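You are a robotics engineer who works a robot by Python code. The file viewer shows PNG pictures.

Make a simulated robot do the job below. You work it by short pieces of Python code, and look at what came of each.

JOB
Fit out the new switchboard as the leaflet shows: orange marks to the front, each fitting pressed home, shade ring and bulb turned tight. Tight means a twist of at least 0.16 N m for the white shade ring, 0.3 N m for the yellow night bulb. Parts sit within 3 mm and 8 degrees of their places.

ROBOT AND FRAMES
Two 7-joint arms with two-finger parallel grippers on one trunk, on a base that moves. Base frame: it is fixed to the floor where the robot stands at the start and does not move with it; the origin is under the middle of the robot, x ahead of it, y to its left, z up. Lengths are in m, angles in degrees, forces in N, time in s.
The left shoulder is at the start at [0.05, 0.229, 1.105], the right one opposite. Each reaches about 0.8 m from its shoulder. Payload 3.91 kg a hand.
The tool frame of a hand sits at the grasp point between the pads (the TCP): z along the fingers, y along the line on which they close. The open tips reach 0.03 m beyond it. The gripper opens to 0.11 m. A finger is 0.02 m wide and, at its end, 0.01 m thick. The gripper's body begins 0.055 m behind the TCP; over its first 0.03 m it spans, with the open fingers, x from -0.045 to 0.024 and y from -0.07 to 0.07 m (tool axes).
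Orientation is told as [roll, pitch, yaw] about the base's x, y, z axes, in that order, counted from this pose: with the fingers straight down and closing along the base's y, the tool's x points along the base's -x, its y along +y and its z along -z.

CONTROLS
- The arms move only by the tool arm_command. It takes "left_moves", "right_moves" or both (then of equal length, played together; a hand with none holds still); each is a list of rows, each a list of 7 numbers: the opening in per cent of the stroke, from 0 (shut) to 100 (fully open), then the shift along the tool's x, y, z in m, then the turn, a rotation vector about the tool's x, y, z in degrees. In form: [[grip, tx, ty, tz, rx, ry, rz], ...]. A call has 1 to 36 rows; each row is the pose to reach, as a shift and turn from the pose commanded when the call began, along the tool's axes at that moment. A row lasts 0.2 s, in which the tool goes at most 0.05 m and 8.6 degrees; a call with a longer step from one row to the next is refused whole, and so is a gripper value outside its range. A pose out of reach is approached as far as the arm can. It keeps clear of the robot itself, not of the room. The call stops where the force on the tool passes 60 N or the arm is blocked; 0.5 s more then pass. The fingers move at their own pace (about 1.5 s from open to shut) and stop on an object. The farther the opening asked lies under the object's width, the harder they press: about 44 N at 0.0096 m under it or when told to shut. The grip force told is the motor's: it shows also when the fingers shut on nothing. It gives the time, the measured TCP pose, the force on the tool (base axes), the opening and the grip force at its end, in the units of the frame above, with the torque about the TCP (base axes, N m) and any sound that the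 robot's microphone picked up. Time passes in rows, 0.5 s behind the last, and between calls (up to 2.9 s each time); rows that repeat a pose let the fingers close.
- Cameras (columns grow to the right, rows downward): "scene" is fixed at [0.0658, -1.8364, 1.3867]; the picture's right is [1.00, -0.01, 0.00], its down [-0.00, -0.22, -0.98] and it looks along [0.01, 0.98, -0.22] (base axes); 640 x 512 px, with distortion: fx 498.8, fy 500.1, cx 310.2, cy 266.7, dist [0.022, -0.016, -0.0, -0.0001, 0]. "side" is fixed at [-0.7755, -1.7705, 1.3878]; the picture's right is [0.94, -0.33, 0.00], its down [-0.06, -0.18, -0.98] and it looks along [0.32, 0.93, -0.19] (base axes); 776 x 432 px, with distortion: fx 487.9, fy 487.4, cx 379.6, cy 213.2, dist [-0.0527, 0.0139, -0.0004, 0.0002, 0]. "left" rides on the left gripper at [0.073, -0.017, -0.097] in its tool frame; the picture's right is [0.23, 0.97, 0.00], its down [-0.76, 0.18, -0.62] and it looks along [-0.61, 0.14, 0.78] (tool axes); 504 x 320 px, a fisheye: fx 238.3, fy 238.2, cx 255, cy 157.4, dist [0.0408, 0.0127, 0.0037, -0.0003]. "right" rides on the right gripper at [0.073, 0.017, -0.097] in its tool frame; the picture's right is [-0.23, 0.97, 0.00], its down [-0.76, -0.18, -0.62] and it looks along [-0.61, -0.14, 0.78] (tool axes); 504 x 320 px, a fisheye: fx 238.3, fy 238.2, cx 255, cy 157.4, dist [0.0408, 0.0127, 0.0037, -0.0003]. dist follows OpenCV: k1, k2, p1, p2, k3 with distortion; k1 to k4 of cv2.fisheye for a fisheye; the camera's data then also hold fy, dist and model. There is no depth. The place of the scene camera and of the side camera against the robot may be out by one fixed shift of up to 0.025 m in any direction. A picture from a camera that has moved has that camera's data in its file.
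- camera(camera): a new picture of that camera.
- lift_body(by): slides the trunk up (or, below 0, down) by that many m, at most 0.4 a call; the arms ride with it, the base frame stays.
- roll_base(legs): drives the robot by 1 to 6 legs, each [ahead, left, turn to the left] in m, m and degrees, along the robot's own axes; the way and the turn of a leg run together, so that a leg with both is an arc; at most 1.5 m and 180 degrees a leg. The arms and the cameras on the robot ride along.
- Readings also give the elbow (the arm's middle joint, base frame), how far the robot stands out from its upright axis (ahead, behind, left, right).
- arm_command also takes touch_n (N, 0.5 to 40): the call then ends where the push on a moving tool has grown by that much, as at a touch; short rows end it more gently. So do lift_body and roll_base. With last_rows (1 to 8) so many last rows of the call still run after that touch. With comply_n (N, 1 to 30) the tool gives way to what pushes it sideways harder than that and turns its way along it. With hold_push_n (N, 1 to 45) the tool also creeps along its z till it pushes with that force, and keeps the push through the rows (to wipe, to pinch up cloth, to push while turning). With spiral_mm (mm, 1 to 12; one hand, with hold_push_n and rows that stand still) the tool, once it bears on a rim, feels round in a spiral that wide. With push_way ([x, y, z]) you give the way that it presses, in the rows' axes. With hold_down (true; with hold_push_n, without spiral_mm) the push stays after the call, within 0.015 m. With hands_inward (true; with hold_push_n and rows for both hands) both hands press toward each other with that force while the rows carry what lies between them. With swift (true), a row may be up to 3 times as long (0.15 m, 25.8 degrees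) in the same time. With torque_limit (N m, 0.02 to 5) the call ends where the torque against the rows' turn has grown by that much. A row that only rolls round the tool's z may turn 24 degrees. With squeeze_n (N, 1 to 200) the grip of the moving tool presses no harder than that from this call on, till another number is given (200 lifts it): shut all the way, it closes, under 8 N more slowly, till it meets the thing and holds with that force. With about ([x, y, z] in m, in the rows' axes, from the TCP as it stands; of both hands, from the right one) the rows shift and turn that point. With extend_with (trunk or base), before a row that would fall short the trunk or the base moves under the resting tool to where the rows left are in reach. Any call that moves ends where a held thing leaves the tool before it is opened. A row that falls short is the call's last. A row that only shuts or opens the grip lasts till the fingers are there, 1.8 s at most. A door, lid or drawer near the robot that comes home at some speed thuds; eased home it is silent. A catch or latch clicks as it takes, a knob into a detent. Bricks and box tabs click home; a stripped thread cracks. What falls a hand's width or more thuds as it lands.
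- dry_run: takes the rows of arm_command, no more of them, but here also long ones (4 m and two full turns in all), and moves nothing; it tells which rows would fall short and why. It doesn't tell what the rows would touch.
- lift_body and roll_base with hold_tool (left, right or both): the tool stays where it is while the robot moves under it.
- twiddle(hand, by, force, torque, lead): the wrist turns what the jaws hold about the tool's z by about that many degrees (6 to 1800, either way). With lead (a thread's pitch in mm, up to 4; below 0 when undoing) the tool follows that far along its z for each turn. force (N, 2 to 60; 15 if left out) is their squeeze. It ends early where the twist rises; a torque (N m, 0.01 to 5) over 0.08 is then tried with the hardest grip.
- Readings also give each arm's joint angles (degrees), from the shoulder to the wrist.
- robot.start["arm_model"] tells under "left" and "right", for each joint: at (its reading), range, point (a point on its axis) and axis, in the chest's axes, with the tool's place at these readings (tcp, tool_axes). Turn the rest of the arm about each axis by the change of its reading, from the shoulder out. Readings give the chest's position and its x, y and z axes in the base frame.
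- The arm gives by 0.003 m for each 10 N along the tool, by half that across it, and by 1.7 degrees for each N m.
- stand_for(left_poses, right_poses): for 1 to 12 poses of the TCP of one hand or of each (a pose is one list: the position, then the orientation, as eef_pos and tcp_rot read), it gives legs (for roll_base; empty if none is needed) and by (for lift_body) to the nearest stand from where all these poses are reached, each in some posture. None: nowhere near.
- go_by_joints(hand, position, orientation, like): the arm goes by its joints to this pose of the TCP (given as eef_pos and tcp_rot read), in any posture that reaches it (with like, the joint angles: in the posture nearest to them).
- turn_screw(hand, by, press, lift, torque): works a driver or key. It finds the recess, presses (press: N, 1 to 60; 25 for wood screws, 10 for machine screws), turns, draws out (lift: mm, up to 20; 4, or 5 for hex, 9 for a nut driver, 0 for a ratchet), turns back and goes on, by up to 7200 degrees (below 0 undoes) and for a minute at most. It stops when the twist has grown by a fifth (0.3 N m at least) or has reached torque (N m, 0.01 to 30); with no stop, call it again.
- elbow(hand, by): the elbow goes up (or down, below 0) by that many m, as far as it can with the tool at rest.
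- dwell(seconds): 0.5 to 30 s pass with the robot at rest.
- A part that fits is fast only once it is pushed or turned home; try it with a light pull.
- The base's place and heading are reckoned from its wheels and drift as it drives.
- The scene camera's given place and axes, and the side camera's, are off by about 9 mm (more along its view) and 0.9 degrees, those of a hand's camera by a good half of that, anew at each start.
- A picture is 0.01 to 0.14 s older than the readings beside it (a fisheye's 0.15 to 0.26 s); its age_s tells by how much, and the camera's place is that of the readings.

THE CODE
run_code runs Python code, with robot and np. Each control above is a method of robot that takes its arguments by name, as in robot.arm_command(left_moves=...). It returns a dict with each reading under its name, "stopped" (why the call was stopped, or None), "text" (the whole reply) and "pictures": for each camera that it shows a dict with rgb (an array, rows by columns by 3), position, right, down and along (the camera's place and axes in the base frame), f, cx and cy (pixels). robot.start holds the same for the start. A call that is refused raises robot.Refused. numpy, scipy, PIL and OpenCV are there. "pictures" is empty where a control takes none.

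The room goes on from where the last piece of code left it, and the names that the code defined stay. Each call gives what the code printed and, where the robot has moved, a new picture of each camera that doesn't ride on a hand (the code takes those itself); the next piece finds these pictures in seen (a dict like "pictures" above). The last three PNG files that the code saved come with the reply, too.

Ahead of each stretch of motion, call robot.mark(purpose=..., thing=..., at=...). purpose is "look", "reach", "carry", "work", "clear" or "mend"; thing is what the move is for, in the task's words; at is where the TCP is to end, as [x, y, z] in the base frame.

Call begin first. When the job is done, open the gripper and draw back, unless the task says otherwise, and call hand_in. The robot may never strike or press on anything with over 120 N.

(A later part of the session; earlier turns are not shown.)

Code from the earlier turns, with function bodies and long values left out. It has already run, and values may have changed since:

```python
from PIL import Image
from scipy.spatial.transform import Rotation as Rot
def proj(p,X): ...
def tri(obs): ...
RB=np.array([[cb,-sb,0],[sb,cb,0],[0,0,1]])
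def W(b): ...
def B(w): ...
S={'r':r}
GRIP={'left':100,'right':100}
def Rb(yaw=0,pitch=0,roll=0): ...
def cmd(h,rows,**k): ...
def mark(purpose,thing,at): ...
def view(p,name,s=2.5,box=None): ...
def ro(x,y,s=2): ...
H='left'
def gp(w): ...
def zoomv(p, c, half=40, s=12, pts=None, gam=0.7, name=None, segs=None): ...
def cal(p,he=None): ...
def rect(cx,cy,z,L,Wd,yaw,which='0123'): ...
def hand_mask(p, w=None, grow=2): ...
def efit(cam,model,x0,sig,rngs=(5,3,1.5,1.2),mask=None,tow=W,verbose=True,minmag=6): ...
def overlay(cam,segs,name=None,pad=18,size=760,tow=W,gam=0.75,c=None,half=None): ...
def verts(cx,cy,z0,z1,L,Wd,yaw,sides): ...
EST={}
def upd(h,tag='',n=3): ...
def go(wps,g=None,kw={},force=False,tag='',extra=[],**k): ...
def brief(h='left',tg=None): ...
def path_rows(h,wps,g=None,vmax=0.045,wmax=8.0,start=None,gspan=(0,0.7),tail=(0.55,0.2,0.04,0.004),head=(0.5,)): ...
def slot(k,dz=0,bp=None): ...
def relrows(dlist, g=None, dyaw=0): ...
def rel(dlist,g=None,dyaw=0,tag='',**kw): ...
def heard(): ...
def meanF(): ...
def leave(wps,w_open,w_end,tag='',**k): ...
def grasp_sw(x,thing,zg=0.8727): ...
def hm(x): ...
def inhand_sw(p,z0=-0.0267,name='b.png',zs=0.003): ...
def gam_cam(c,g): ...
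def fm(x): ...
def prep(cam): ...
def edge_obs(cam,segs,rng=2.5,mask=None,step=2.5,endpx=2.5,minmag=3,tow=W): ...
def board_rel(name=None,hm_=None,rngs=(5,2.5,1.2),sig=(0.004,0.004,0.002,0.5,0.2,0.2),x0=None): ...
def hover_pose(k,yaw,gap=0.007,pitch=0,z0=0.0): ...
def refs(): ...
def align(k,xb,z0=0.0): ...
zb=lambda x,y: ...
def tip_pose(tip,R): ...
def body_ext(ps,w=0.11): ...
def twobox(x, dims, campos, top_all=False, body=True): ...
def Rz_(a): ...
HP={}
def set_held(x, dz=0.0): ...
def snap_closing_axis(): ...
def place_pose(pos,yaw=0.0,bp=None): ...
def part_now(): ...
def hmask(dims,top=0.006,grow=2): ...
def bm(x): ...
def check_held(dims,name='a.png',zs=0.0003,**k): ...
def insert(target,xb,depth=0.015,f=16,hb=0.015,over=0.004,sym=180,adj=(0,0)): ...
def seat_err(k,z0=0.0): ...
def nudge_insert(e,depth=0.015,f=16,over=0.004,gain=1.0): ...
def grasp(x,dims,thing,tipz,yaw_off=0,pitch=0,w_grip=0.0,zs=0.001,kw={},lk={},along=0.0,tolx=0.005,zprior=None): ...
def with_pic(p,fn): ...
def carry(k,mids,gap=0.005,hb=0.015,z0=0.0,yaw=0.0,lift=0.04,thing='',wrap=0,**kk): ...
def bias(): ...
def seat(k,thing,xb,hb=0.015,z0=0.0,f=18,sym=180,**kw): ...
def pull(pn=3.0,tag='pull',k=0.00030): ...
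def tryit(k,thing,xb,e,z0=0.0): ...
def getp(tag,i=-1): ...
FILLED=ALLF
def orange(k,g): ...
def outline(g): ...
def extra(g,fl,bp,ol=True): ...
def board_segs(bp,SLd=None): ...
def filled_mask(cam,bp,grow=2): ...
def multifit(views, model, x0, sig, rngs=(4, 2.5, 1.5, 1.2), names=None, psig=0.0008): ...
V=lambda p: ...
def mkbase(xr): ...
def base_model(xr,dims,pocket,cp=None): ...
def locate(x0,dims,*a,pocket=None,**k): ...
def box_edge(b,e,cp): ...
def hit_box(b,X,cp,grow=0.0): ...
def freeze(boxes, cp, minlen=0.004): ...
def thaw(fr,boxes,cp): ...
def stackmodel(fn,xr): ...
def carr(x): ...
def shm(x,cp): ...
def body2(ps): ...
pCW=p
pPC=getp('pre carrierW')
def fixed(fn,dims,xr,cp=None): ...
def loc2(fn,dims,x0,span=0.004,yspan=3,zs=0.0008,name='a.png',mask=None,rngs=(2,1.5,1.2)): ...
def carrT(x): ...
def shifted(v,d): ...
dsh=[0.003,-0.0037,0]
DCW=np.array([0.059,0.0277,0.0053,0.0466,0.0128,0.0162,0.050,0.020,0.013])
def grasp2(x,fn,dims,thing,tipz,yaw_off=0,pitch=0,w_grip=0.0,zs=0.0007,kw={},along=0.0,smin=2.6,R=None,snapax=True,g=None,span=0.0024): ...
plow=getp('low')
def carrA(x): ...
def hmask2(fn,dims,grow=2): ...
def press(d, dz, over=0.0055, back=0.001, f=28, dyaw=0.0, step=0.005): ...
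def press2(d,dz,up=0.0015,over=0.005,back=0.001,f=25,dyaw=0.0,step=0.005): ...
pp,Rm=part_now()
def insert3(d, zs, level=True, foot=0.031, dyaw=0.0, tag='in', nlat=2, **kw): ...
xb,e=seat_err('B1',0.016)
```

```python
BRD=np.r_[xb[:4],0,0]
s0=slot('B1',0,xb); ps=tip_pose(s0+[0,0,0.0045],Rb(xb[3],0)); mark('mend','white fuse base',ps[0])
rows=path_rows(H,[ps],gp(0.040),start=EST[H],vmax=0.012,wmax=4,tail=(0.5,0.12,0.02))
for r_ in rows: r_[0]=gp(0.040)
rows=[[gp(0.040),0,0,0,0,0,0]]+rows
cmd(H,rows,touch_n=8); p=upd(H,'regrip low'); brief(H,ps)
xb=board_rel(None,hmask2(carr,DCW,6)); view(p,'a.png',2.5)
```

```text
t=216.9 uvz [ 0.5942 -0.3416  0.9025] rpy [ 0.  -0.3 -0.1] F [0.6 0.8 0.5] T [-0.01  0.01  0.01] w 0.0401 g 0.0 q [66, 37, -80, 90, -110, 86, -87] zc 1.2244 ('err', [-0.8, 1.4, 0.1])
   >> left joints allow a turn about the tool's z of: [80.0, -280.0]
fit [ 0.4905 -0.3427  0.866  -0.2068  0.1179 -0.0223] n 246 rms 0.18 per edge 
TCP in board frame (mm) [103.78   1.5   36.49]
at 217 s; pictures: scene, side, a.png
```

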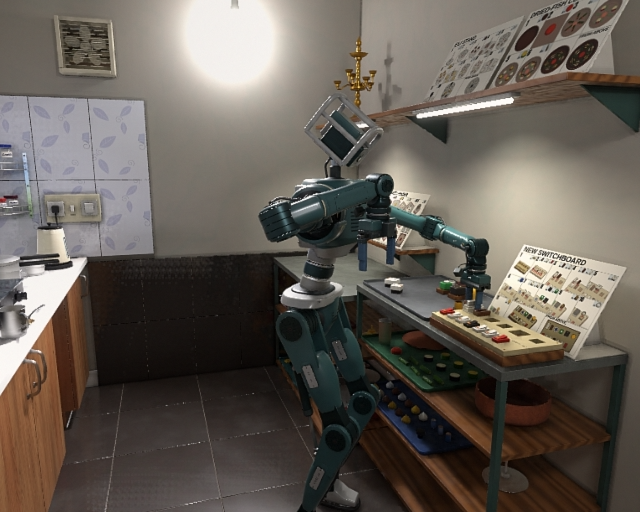

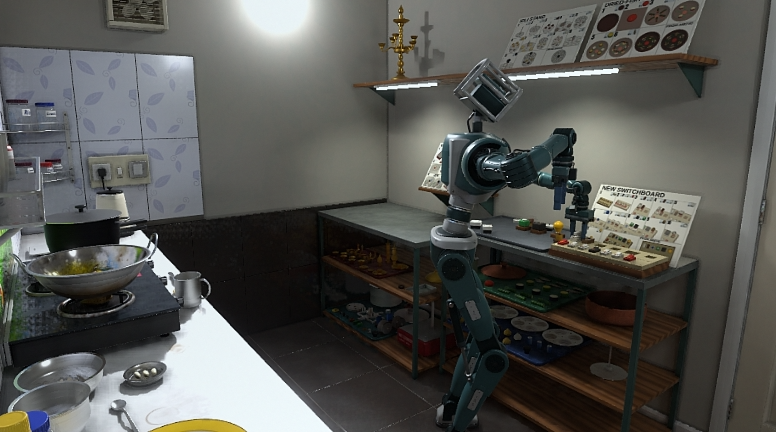

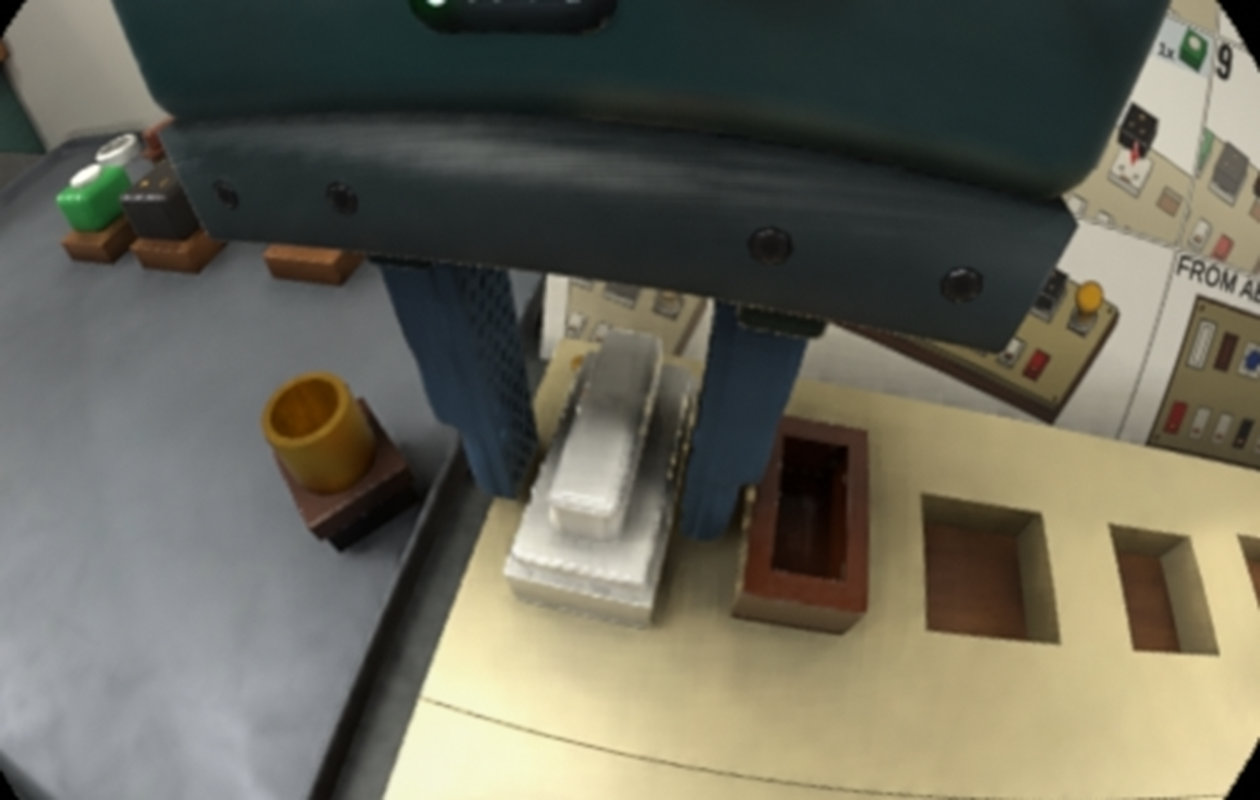

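```python
cmd(H,relrows([[0,-0.0018,0]],g=GRIP[H])+relrows([[0,-0.0018,0]],g=0.0)); p=upd(H,'grip'); brief()
HPc=dict(HP); xb=board_rel(None,hmask2(carr,DCW,6))
s0=slot('B1',0,xb); set_held([*s0,xb[3]])
def baseW(x): return [(0,0,0,0.016,0.064,0.032,0,0),(0,0,0.016,0.022,0.059,0.028,0,0),(0,0,0.02,0.038,0.048,0.013,0,0),(0,0,-0.015,0,0.06,0.028,0,0)]
HM=hmask2(baseW,[],3)
mark('work','white fuse base',EST[H][0])
p=rel([[0,0,-z] for z in (0.003,0.007,0.011,0.015)],touch_n=16,tag='in'); S['hd']=heard(); xb,e=seat_err('B1',0)
```

```text
t=217.5 uvz [ 0.5942 -0.3432  0.9021] rpy [ 0.1  0.2 -0.1] F [-0.6  0.9 -0.3] T [ 0.01 -0.03 -0.01] w 0.031 g 43.5 q [66, 36, -80, 90, -109, 86, -88] zc 1.2243 
   >> left joints allow a turn about the tool's z of: [80.0, -280.0]
fit [ 0.4908 -0.3427  0.8663 -0.1516  0.0105 -0.067 ] n 245 rms 0.15 per edge 
TCP in board frame (mm) [103.51  -0.13  35.72]
in tool (mm) [ 0.4   0.16 35.73] axes [[-1.0, -0.001, 0.004], [-0.001, 1.0, 0.002], [-0.004, 0.002, -1.0]]
t=218.8 uvz [ 0.5939 -0.3435  0.9022] rpy [ 0.1  0.2 -0.1] F [0.5 1.  2.6] T [ 0.04 -0.   -0.01] w 0.031 g 44.3 q [66, 36, -80, 90, -109, 86, -88] zc 1.2242 
   >> left joints allow a turn about the tool's z of: [80.0, -280.0]
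   >> heard: snap
   >> stopped in row 4 (left hand): the force on the tool changed by as much as was asked; the commanded pose now lies on the row's line, as far along as the tool got
fit [ 0.4907 -0.3428  0.8663 -0.1441  0.0567 -0.0514] n 239 rms 0.14 per edge 
TCP in board frame (mm) [103.19  -0.38  35.77]
part - seat (mm) [-0.26 -0.27  0.05]
at 219 s; pictures: scene, side
```

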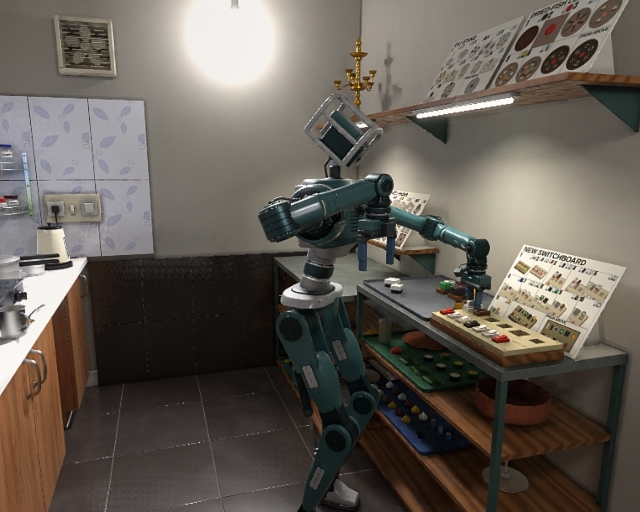

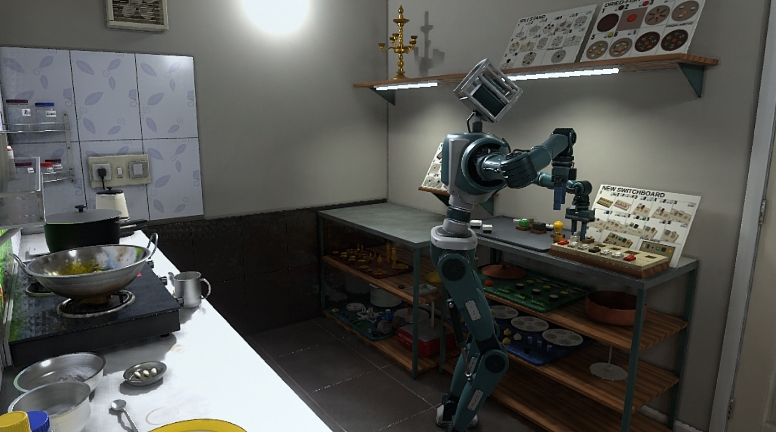

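```python
ok,xb,e=tryit('B1','white fuse base',xb,e,0.0)
FILLED['B1']=(0.064,0.032,0.030); BRD=np.r_[xb[:4],0,0]
ims=[]
for q in (pPC,pCW,plow):
    c=proj(cal(q),W([[0.822,0.088,0.84]]))[0]; print(c, B(cal(q)['position']))
    ims.append(zoomv(q,c,32,9,gam=0.7)[0])
Image.fromarray(np.concatenate(ims,1)).save('a.png')
```

```text
t=219.5 uvz [ 0.5939 -0.3435  0.9022] rpy [ 0.2  0.2 -0.1] F [-1.6  1.6 -2.1] T [-0.04  0.03  0.04] w 0.031 g 44.0 q [66, 36, -80, 90, -109, 86, -88] zc 1.2243 
   >> left joints allow a turn about the tool's z of: [80.0, -280.0]
fit [ 0.4907 -0.3427  0.8665 -0.1454  0.0933 -0.0219] n 240 rms 0.15 per edge 
TCP in board frame (mm) [103.23  -0.4   35.75]
part - seat (mm) [-0.25 -0.28  0.02]
HOLDS
[180.5052 148.0943] [0.6446 0.0557 1.0066]
[53.8238 81.3022] [0.6448 0.2016 1.0068]
[12.3867 93.8343] [0.6518 0.2162 0.9648]
at 220 s; pictures: scene, side, a.png
```

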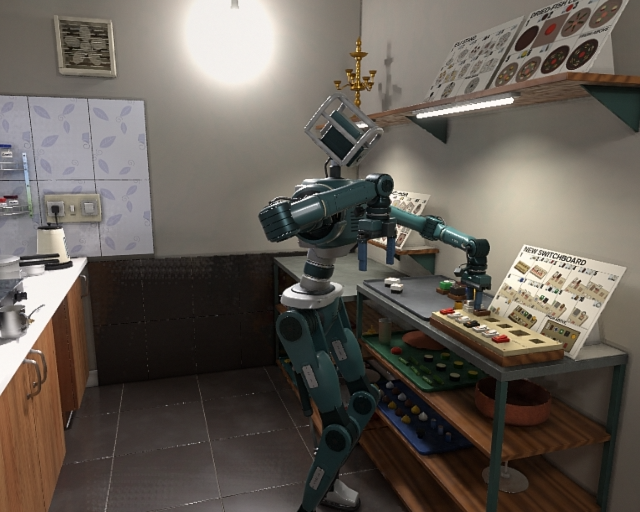

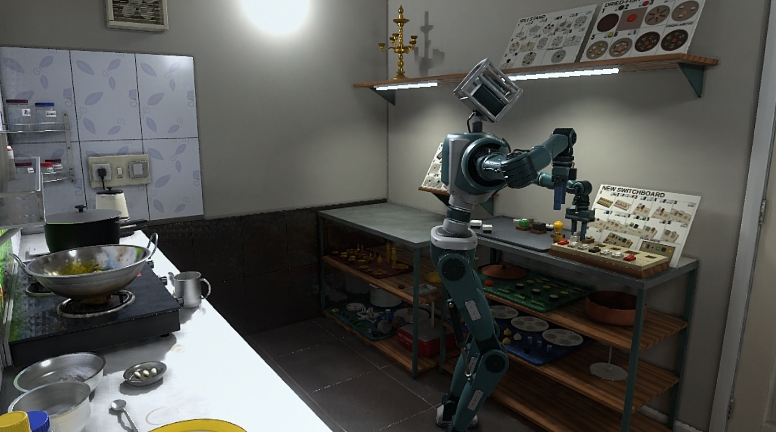

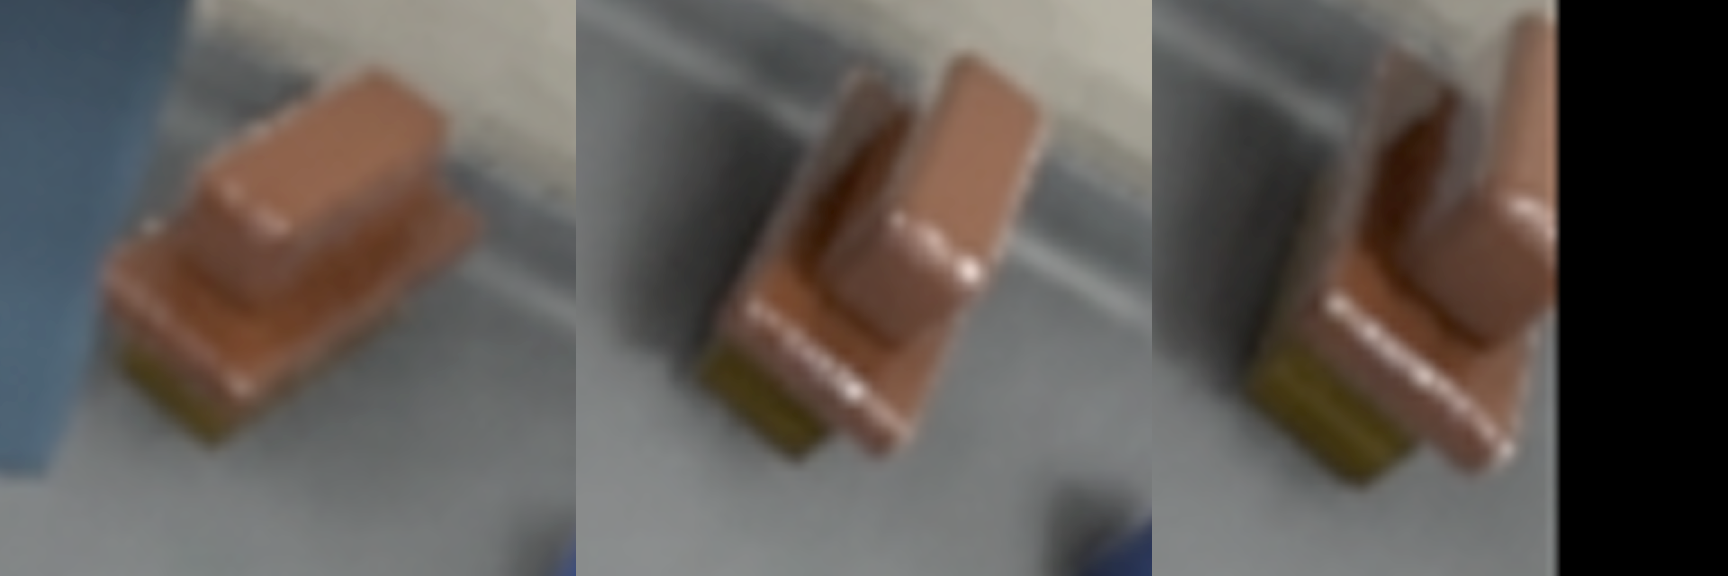

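```python
plowW=plow
vs=[shifted(V(pPC),dsh),V(pCW),V(plowW)]
x0=np.array([0.824,0.086,0.835,-8,0.045,0.023,0.006,0.034,0.012,0.016,0.035,0.016,0.012])
# rough start from the blade's and handle's corners
def fz(q,k,x,y):
    c=proj(cal(q),W([[0.822,0.088,0.84]]))[0]; return (c[0]+32-(x-576*k)/9,c[1]+32-y/9)
for nm,a,b in [('handle far right top',(445,115),(1045,110)),('flange near right top',(240,385),(905,430)),('flange near left top',(112,272),(745,305)),('blade near right',(215,447),(795,462)),('blade near left',(122,375),(698,385))]:
    X,e_=tri([(vs[0][0],fz(pPC,0,*a)),(vs[1][0],fz(pCW,1,*b))]); print(nm,B(X),np.round(e_,4))
```

```text
handle far right top [0.8418 0.0769 0.8579] [0.0006 0.0006]
flange near right top [0.8055 0.0821 0.8419] [0.0006 0.0006]
flange near left top [0.8139 0.1018 0.839 ] [0.0011 0.0011]
blade near right [0.8113 0.0836 0.8242] [0.0012 0.0012]
blade near left [0.8147 0.0975 0.824 ] [0.0011 0.0011]
at 220 s; pictures: none, as the robot has not moved
```

```python
x0=np.array([0.8300,0.0845,0.8355,-20,0.044,0.023,0.0055,0.034,0.012,0.016,0.035,0.016,0.012])
x=multifit(vs,stackmodel(carr,x0),x0,[.003,.003,.001,4,.002,.002,.001,.003,.001,.002,.001,.0005,.001],rngs=(2.5,2,1.5,1.2),names='b.png',psig=0.001)
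xcb=x.copy()
for pit in (-10,-15,-20):
    print(pit,body2(tip_pose(np.array([x[0],x[1],0.845]),Rb(x[3],pit))))
```

```text
fit [  0.8298   0.0855   0.8357 -17.4131   0.0451   0.0212   0.006    0.0304   0.0127   0.0165   0.0349   0.0144   0.0134] [(36, 0.36), (55, 0.57), (40, 0.48)] [ 1.5  0.4  0.2 -1.2  0.5  0.5 -0.1 -1.1 -0.5]
-10 (array([0.696, 0.025, 0.927]), array([0.874, 0.152, 1.003]))
-15 (array([0.685, 0.028, 0.923]), array([0.866, 0.156, 1.004]))
-20 (array([0.674, 0.03 , 0.919]), array([0.858, 0.159, 1.004]))
at 220 s; pictures: b.png
```

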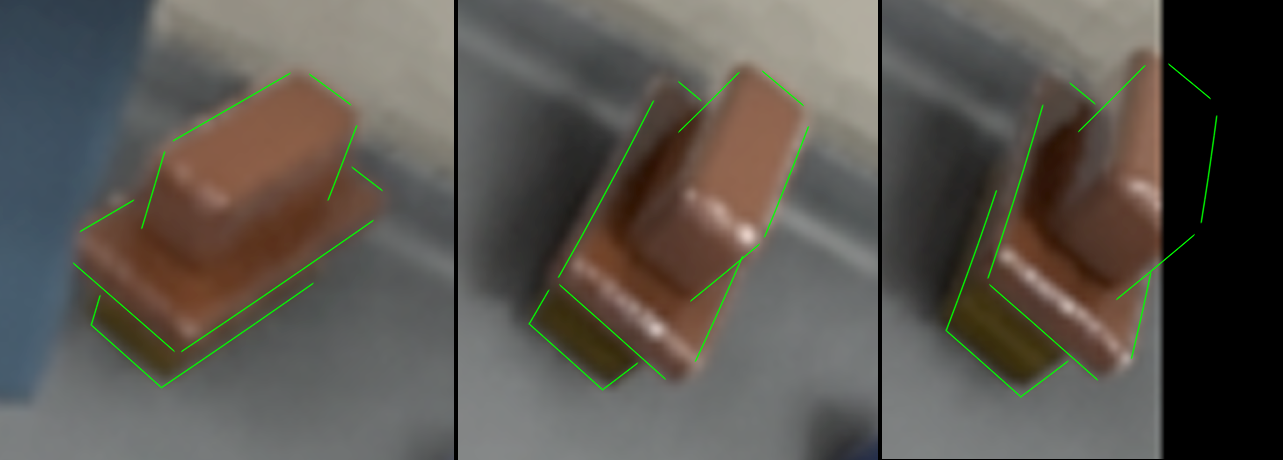

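```python
p0=B(EST[H][0]); yawb=-18.5
Rc_=Rb(yawb,-17); hd=np.array([np.cos(np.radians(yawb)),np.sin(np.radians(yawb)),0])
hvB=tip_pose(np.array([0.8298,0.0855,0.880])-0.012*hd,Rc_)
gB=tip_pose(np.array([0.8298,0.0855,0.846])-0.003*hd,Rc_)
wps=[(W(p0+[0,0,0.055]),EST[H][1]),(W([0.625,-0.24,0.985]),Rb(-3,-2)),(W([0.73,-0.02,0.975]),Rb(-13,-12)),hvB]
for w_ in (wps,wps+[gB]):
    rows=path_rows(H,w_,gp(0.032),start=EST[H]); print(len(rows)); print(robot.dry_run(left_moves=rows)['text'])
print(body2(hvB),body2(gB))
```

```text
17
every row is in reach
18
every row is in reach
(array([0.669, 0.033, 0.956]), array([0.852, 0.162, 1.039])) (array([0.678, 0.03 , 0.922]), array([0.861, 0.159, 1.005]))
at 220 s; pictures: scene, side
```

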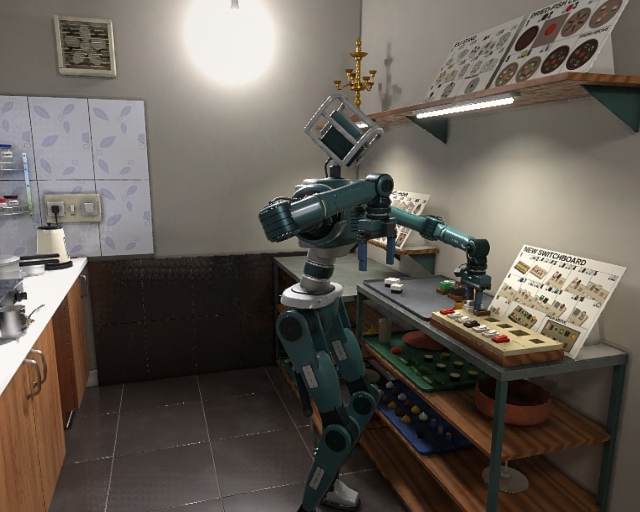

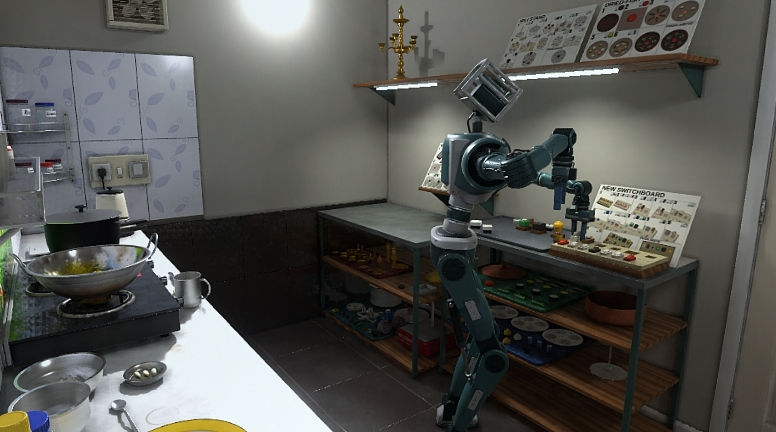

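```python
mark('reach','brown fuse carrier',hvB[0])
p=leave(wps,0.039,0.032,tag='carrierB hover'); pCB=p
view(p,'b.png',2.5)
vs2=vs+[V(pCB)]
x=multifit(vs2,stackmodel(carr,xcb),xcb,[.003,.003,.001,4,.002,.002,.001,.003,.001,.002,.001,.0005,.001],rngs=(4,2.5,2,1.5,1.2),names='a.png',psig=0.001)
```

```text
t=223.5 uvz [0.8102 0.0919 0.9111] rpy [ -0.2 -17.1 -18.4] F [-0.6 -0.2  0.3] T [ 0.02  0.03 -0.02] w 0.0324 g 0.0 q [53, 92, -80, 80, -87, 47, -170] zc 1.2244 ('err', [0.7, -0.4, 0.2])
   >> left joints allow a turn about the tool's z of: [0.0, -340.0]
fit [  0.8296   0.0861   0.8362 -18.317    0.0458   0.0218   0.0055   0.0309   0.0136   0.0169   0.0329   0.0143   0.0144] [(35, 0.34), (48, 0.5), (38, 0.48), (83, 0.48)] [ 1.1  0.1  0.2 -0.8  0.1 -0.  -0.3 -1.8 -0.6  0.2  0.9  1.4]
at 224 s; pictures: scene, side, b.png, a.png
```

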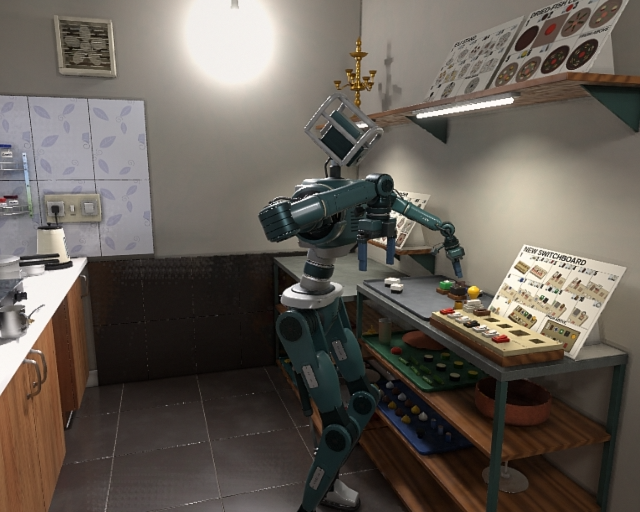

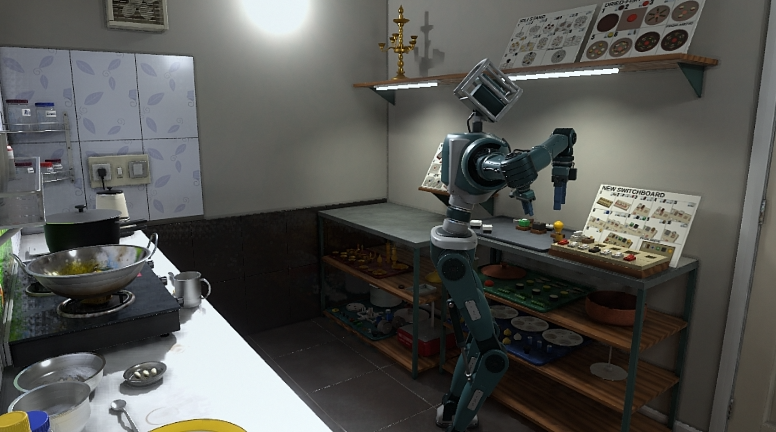

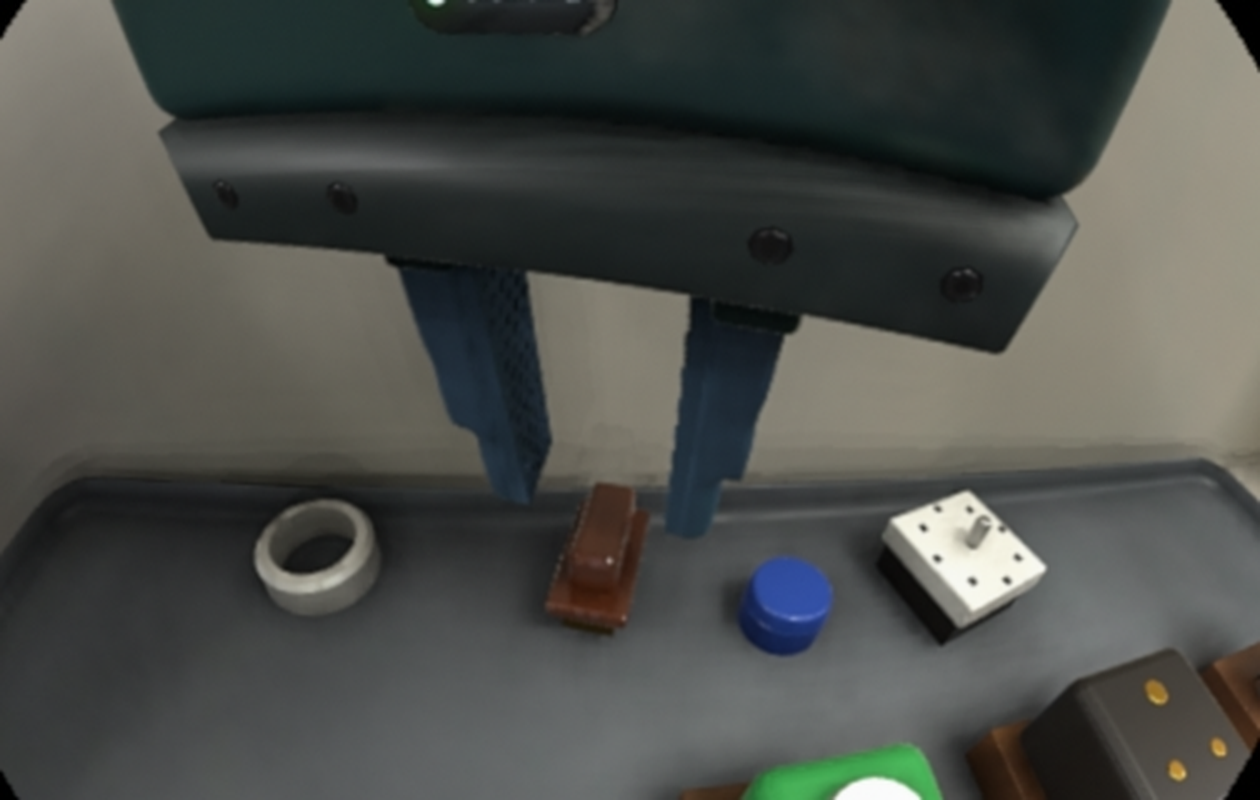

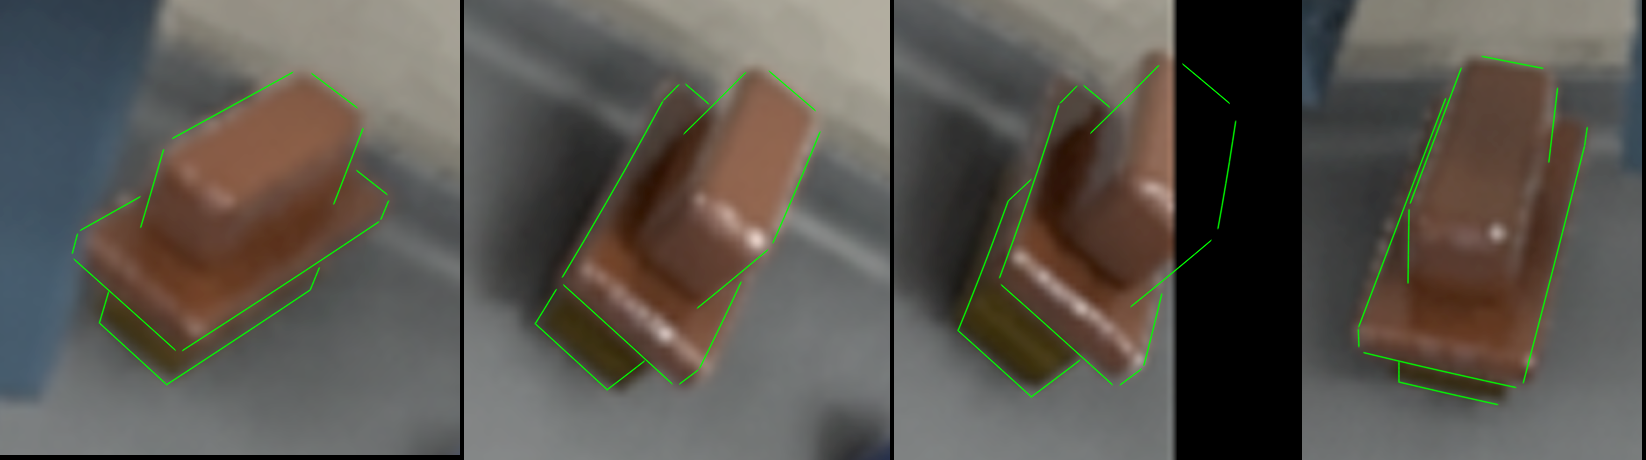

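```python
def chroma(c,k=3.0):
    c={kk:v for kk,v in c.items() if kk in('position','right','down','along','f','fy','cx','cy','dist','model','w')}|{'rgb':c['rgb']}
    a=c['rgb'].astype(float); g=a.mean(2,keepdims=True); c['rgb']=np.clip(g*0.6+40+(a-g)*k,0,255).astype(np.uint8); return c
print(S['cam'].keys())
DCB=np.array([0.0445,0.023,0.0062,0.032,0.013,0.016,0.035,0.016,0.012])
x0=np.r_[0.8305,0.0865,0.8348,-18.3,DCB]
vs3=[(chroma(c),m) for c,m in vs2]
x=multifit(vs3,stackmodel(carr,x0),x0,[.003,.003,.0005,4,.001,.001,.0005,.002,.0005,.001,.001,.0005,.0003],rngs=(2.5,2,1.5,1.2),names='a.png',psig=0.001)
print(np.c_[x0,x].round(4).T)
```

```text
dict_keys(['f', 'fy', 'cx', 'cy', 'dist', 'model', 'position', 'right', 'down', 'along', 'rgb', 'tcp', 'w'])
fit [  0.8302   0.0866   0.8355 -17.3246   0.0454   0.0236   0.0056   0.0335   0.014    0.0159   0.0354   0.0156   0.0132] [(29, 0.45), (49, 0.36), (50, 0.41), (84, 0.36)] [ 1.3  1.1  0.7 -0.9 -0.8  0.1 -0.5 -0.8  0.1  0.3  0.6  1.5]
[[  0.8305   0.0865   0.8348 -18.3      0.0445   0.023    0.0062   0.032    0.013    0.016    0.035    0.016    0.012 ]
 [  0.8302   0.0866   0.8355 -17.3246   0.0454   0.0236   0.0056   0.0335   0.014    0.0159   0.0354   0.0156   0.0132]]
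at 224 s; pictures: a.png
```

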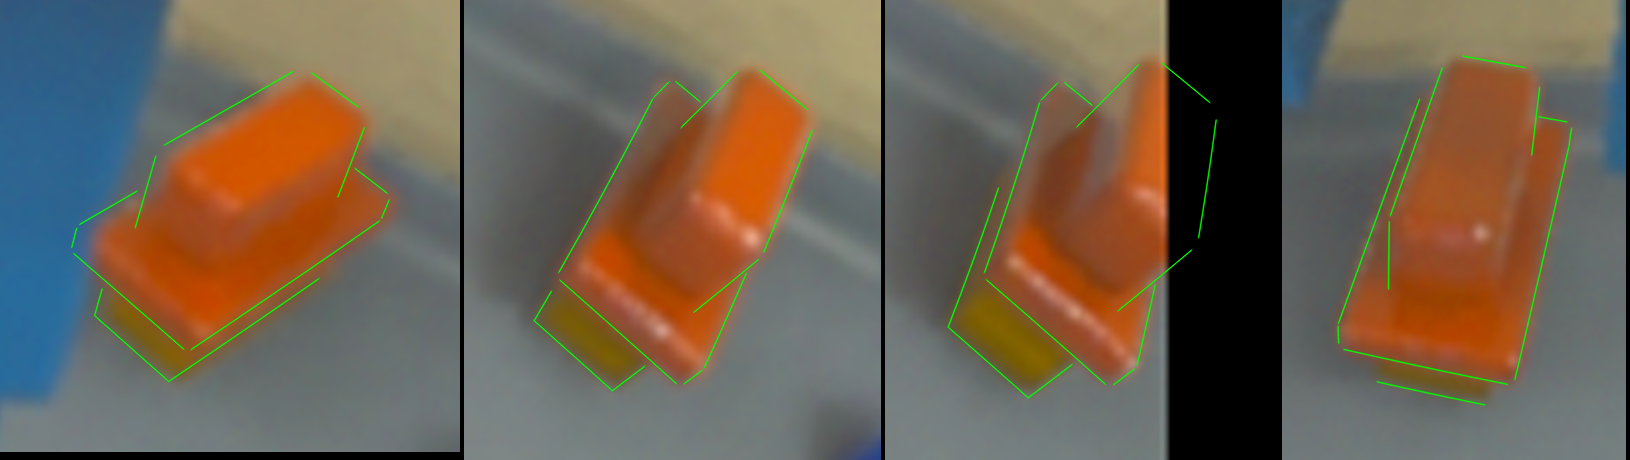

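```python
DCB=np.array([0.045,0.023,0.006,0.033,0.0135,0.016,0.035,0.016,0.0125])
xc=np.array([0.8305,0.0871,0.836,-17.8])
ok=grasp2(xc,carr,DCB,'brown fuse carrier',0.0103,pitch=-17,along=-0.003,smin=1.2,zs=0.0005,span=0.0016)
```

```text
t=224.8 uvz [0.8189 0.0914 0.877 ] rpy [ -0.2 -17.3 -17.8] F [ 0.   0.  -0.6] T [-0.04 -0.01  0.  ] w 0.0324 g 0.0 q [51, 87, -81, 74, -85, 43, -172] zc 1.2244 ('err', [0.2, 0.5, -0.2])
   >> left joints allow a turn about the tool's z of: [0.0, -340.0]
fit [  0.83     0.0882   0.8366 -17.4474] n 57 rms 0.35 per edge [15, 4, 12, 0, 0, 7, 4, 2, 5, 8]
score 3.25
in tool (mm) [ 1.01  0.49 41.99] axes [[-0.955, 0.006, -0.297], [0.008, 1.0, -0.003], [0.297, -0.005, -0.955]]
t=225.6 uvz [0.8189 0.0914 0.877 ] rpy [ -0.2 -17.3 -17.8] F [ 0.1  0.8 -1.7] T [-0.02  0.03  0.03] w 0.0126 g 43.8 q [51, 87, -81, 74, -85, 43, -172] zc 1.2244 
   >> left joints allow a turn about the tool's z of: [0.0, -340.0]
fit [  0.8305   0.0879   0.8364 -19.4998] n 28 rms 0.2 per edge [5, 1, 11, 0, 0, 2, 1, 0, 0, 8]
score 2.65
in tool (mm) [ 0.48  0.38 42.32] axes [[-0.955, -0.028, -0.297], [-0.028, 1.0, -0.003], [0.297, 0.006, -0.955]]
at 226 s; pictures: scene, side, a.png, b.png
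```

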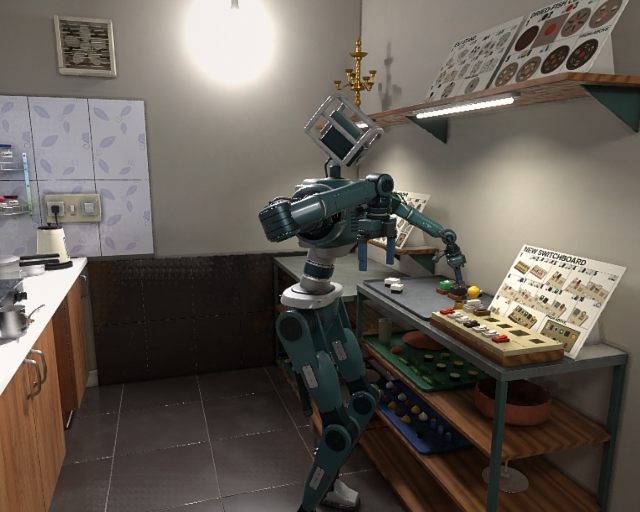

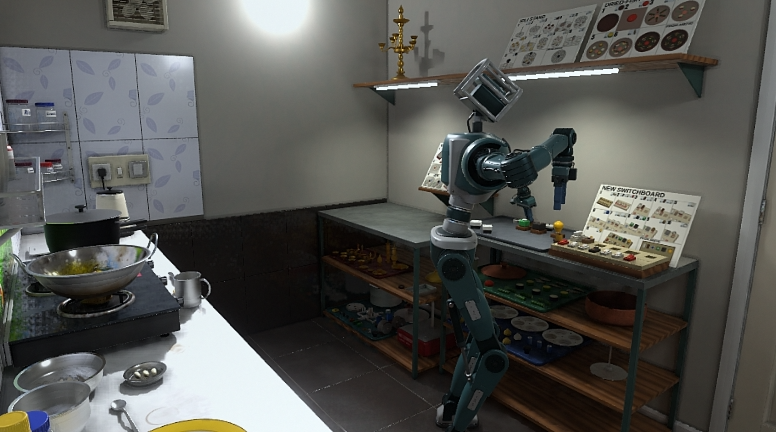

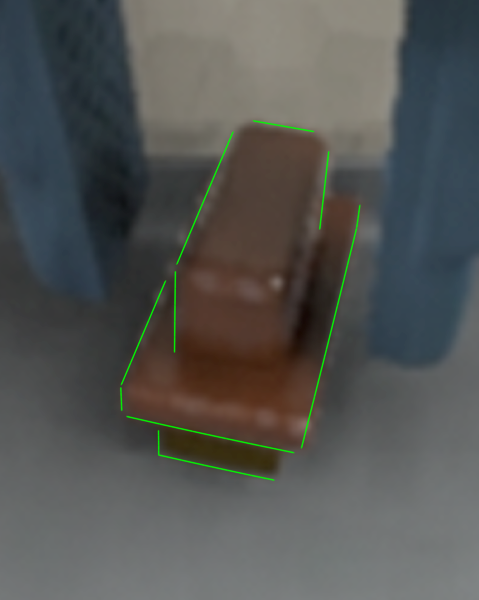

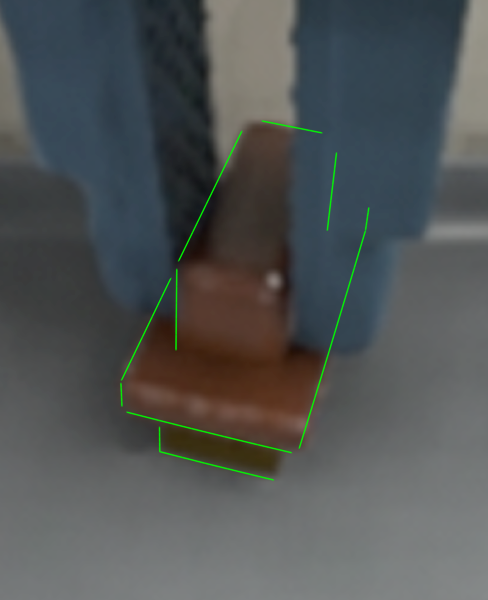

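```python
set_held([0.8302,0.0879,0.8358,-17.8]); snap_closing_axis(); HP['p'][1]=0.00025
HM=hmask2(carr,DCB,3)
hv=place_pose(slot('B2',0.016+0.0125+0.008),0); tg=B(hv[0]); p0=B(EST[H][0]); R_=EST[H][1]
Rf=lambda f:Rz_(17.8*f)@R_
wps=[(W(p0+[-0.006,0,0.04]),Rf(0.05)),(W([0.76,0.02,0.975]),Rf(0.4)),(W([0.64,-0.2,0.99]),Rf(0.8)),(W([tg[0]+0.003,-0.345,0.988]),hv[1]),(W(tg+[0,0.002,0.024]),hv[1]),hv]
mark('carry','brown fuse carrier',place_pose(slot('B2',0.016),0)[0])
p=go(wps,tag='B2c hover'); pB2c=p
xb=board_rel(None,HM,rngs=(6,4,2.5,1.2)); view(p,'b.png',2.5)
pp,Rm=part_now(); yw=np.degrees(np.arctan2(Rm[1,0],Rm[0,0])); print((pp-slot('B2',0.016,xb))*1000,yw,np.degrees(Rm[:2,2]))
s2=slot('B2',0.016,xb)
segs=rect(*s2,0.036,0.017,xb[3],'123')+rect(*s2,0.050,0.028,xb[3],'123')+fixed(carr,DCB,[*pp,yw])([*pp,yw])
L=[proj(S['cam'],W(np.linspace(a,b,6))) for a,b in segs]; c=proj(S['cam'],W([pp+[-0.01,0,0]]))[0]
a=zoomv(S['cam'],c,(36,46),9,gam=0.6)[0]; b=zoomv(S['cam'],c,(36,46),9,gam=0.6,segs=L)[0]
Image.fromarray(np.concatenate([a,b],1)).save('a.png')
```

```text
in tool (mm) [ 0.91  0.25 42.84] axes [[-0.955, 0.001, -0.297], [0.001, 1.0, -0.003], [0.297, -0.003, -0.955]]
t=229.5 uvz [ 0.5796 -0.3917  0.9424] rpy [  0.4 -17.3  -0.6] F [ 0.   0.1 -0.6] T [ 0.03 -0.01  0.  ] w 0.0126 g 44.0 q [70, 27, -81, 93, -125, 95, -77] zc 1.2243 ('err', [-2.1, -0.5, -1.7])
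   >> left joints allow a turn about the tool's z of: [100.0, -270.0]
fit [ 0.4911 -0.3421  0.8662 -0.2288  0.1835 -0.0302] n 307 rms 0.14 per edge 
TCP in board frame (mm) [ 88.73 -48.96  76.36]
[-2.3972 -0.7353 19.1659] -0.4642278049652032 [-0.0073 -0.3385]
at 230 s; pictures: scene, side, b.png, a.png
```

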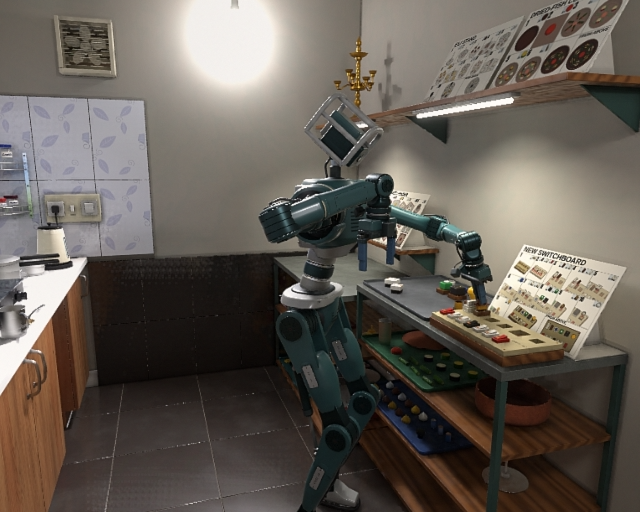

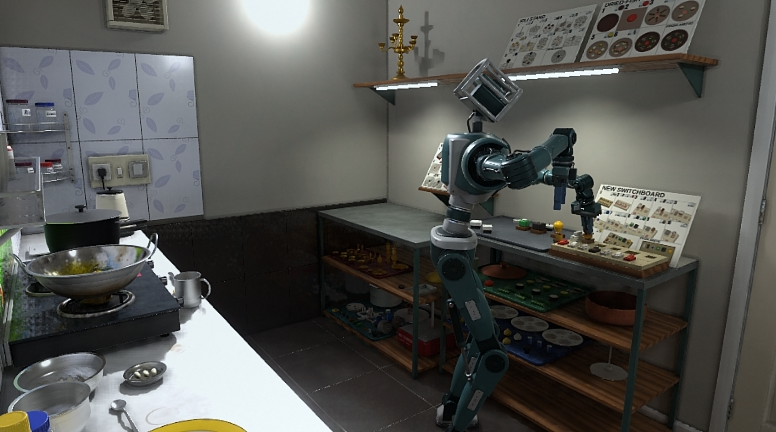

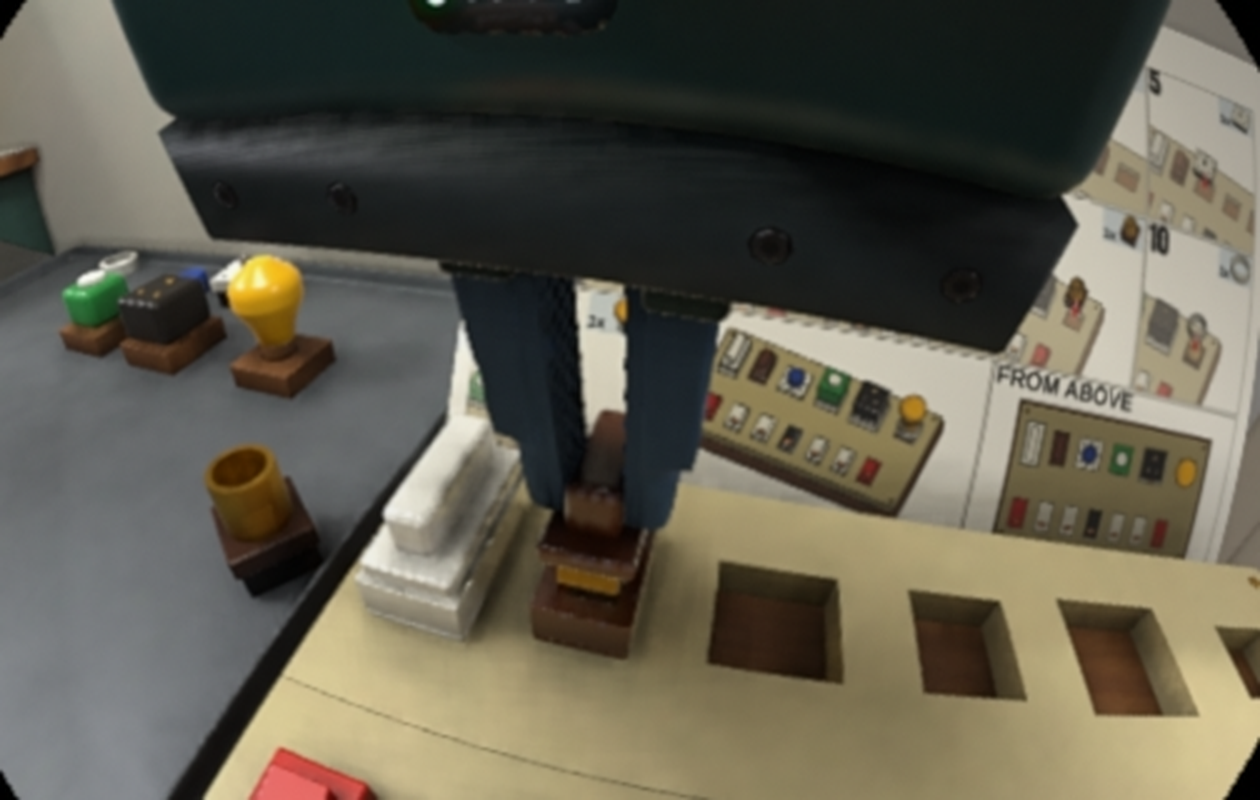

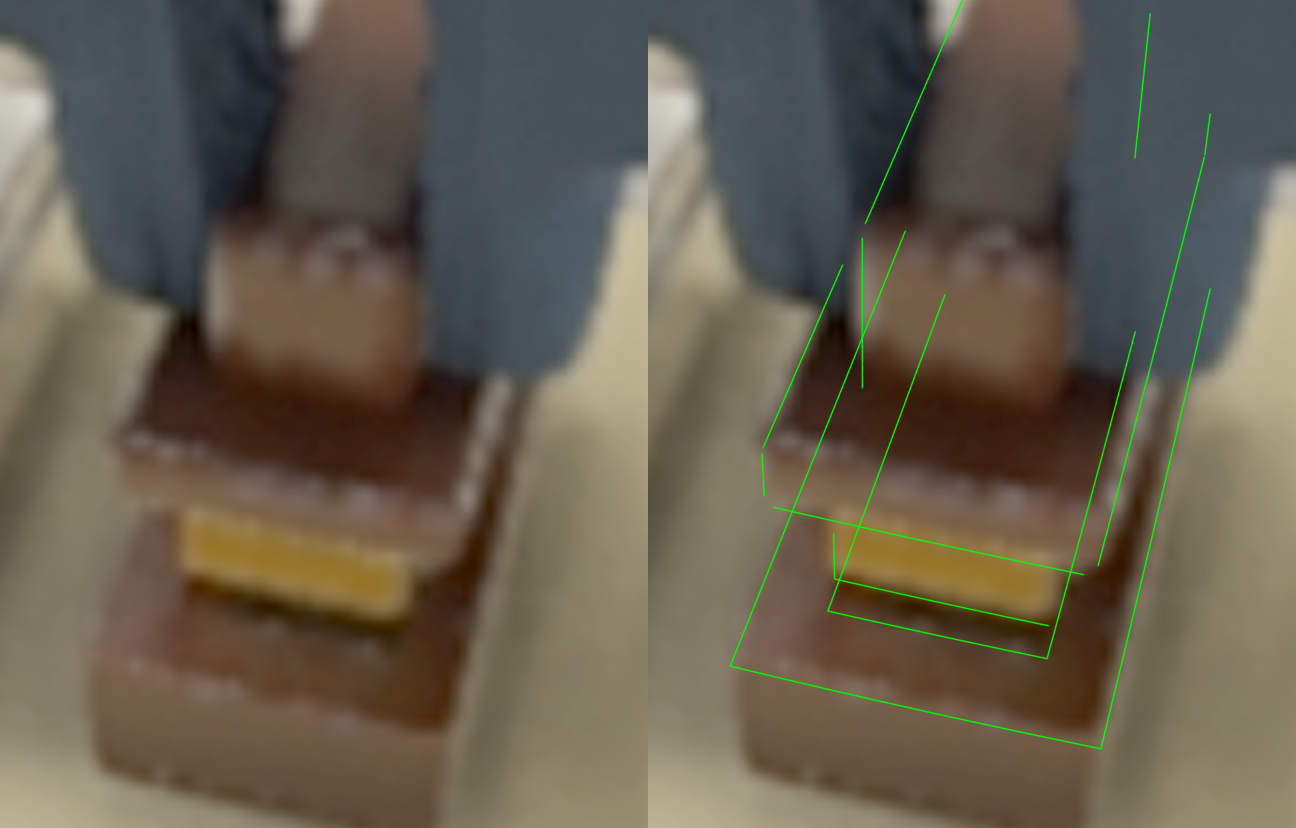

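```python
cp=B(S['cam']['position']); s0=slot('B2',0,xb); mk=hand_mask(p,grow=1)
def bm2(x):
    return rect(x[0],x[1],s0[2],0.050,0.028,xb[3],'2')+rect(x[0],x[1],s0[2]+x[2],0.050,0.028,xb[3],'2')+verts(x[0],x[1],s0[2],s0[2]+0.016,0.050,0.028,xb[3],'2')
g=dict(S['cam']); g.pop('sp',None); g['rgb']=(255*(S['cam']['rgb']/255.)**0.7).astype(np.uint8)
xx=efit(g,bm2,[s0[0],s0[1],0.016],[0.002,0.002,0.002],rngs=(2.5,1.5,1.2),mask=mk,minmag=2); print('base - slot',(xx[:2]-s0[:2])*1000,xx[2])
sw=slot('B1',0,xb)
def bm1(x):
    return rect(x[0],x[1],sw[2],0.064,0.032,xb[3],'12')+rect(x[0],x[1],sw[2]+x[2],0.064,0.032,xb[3],'2')+verts(x[0],x[1],sw[2],sw[2]+0.016,0.064,0.032,xb[3],'2')
x1=efit(g,bm1,[sw[0],sw[1],0.016],[0.002,0.002,0.002],rngs=(2.5,1.5,1.2),mask=mk,minmag=2); print('white base - slot',(x1[:2]-sw[:2])*1000,x1[2])
def bl(x):
    return rect(x[0],x[1],x[2]-0.012,0.035,0.016,yw,'2')+verts(x[0],x[1],x[2]-0.012,x[2]-0.005,0.035,0.016,yw,'2')+rect(x[0],x[1],x[2],0.044,0.023,yw,'2')
x2=efit(g,bl,pp,[0.002,0.002,0.0001],rngs=(2,1.5,1.2),mask=mk,minmag=2); print('blade - est',(x2-pp)*1000)
overlay(g,bm2(xx)+bm1(x1)+bl(x2),'a.png',pad=8,size=1200,gam=0.9);
```

```text
fit [ 0.5945 -0.3903  0.0167] n 37 rms 0.36 per edge [14, 15, 4, 4]
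base - slot [0.7119 0.1764] 0.01669158486979618
fit [ 0.5951 -0.3414  0.0144] n 61 rms 0.35 per edge [23, 15, 15, 4, 4]
white base - slot [1.1146 1.0111] 0.014432308207381749
fit [ 0.5921 -0.3912  0.9013] n 26 rms 0.52 per edge [8, 2, 2, 14]
blade - est [0.7027 0.1063 0.016 ]
at 230 s; pictures: a.png
```

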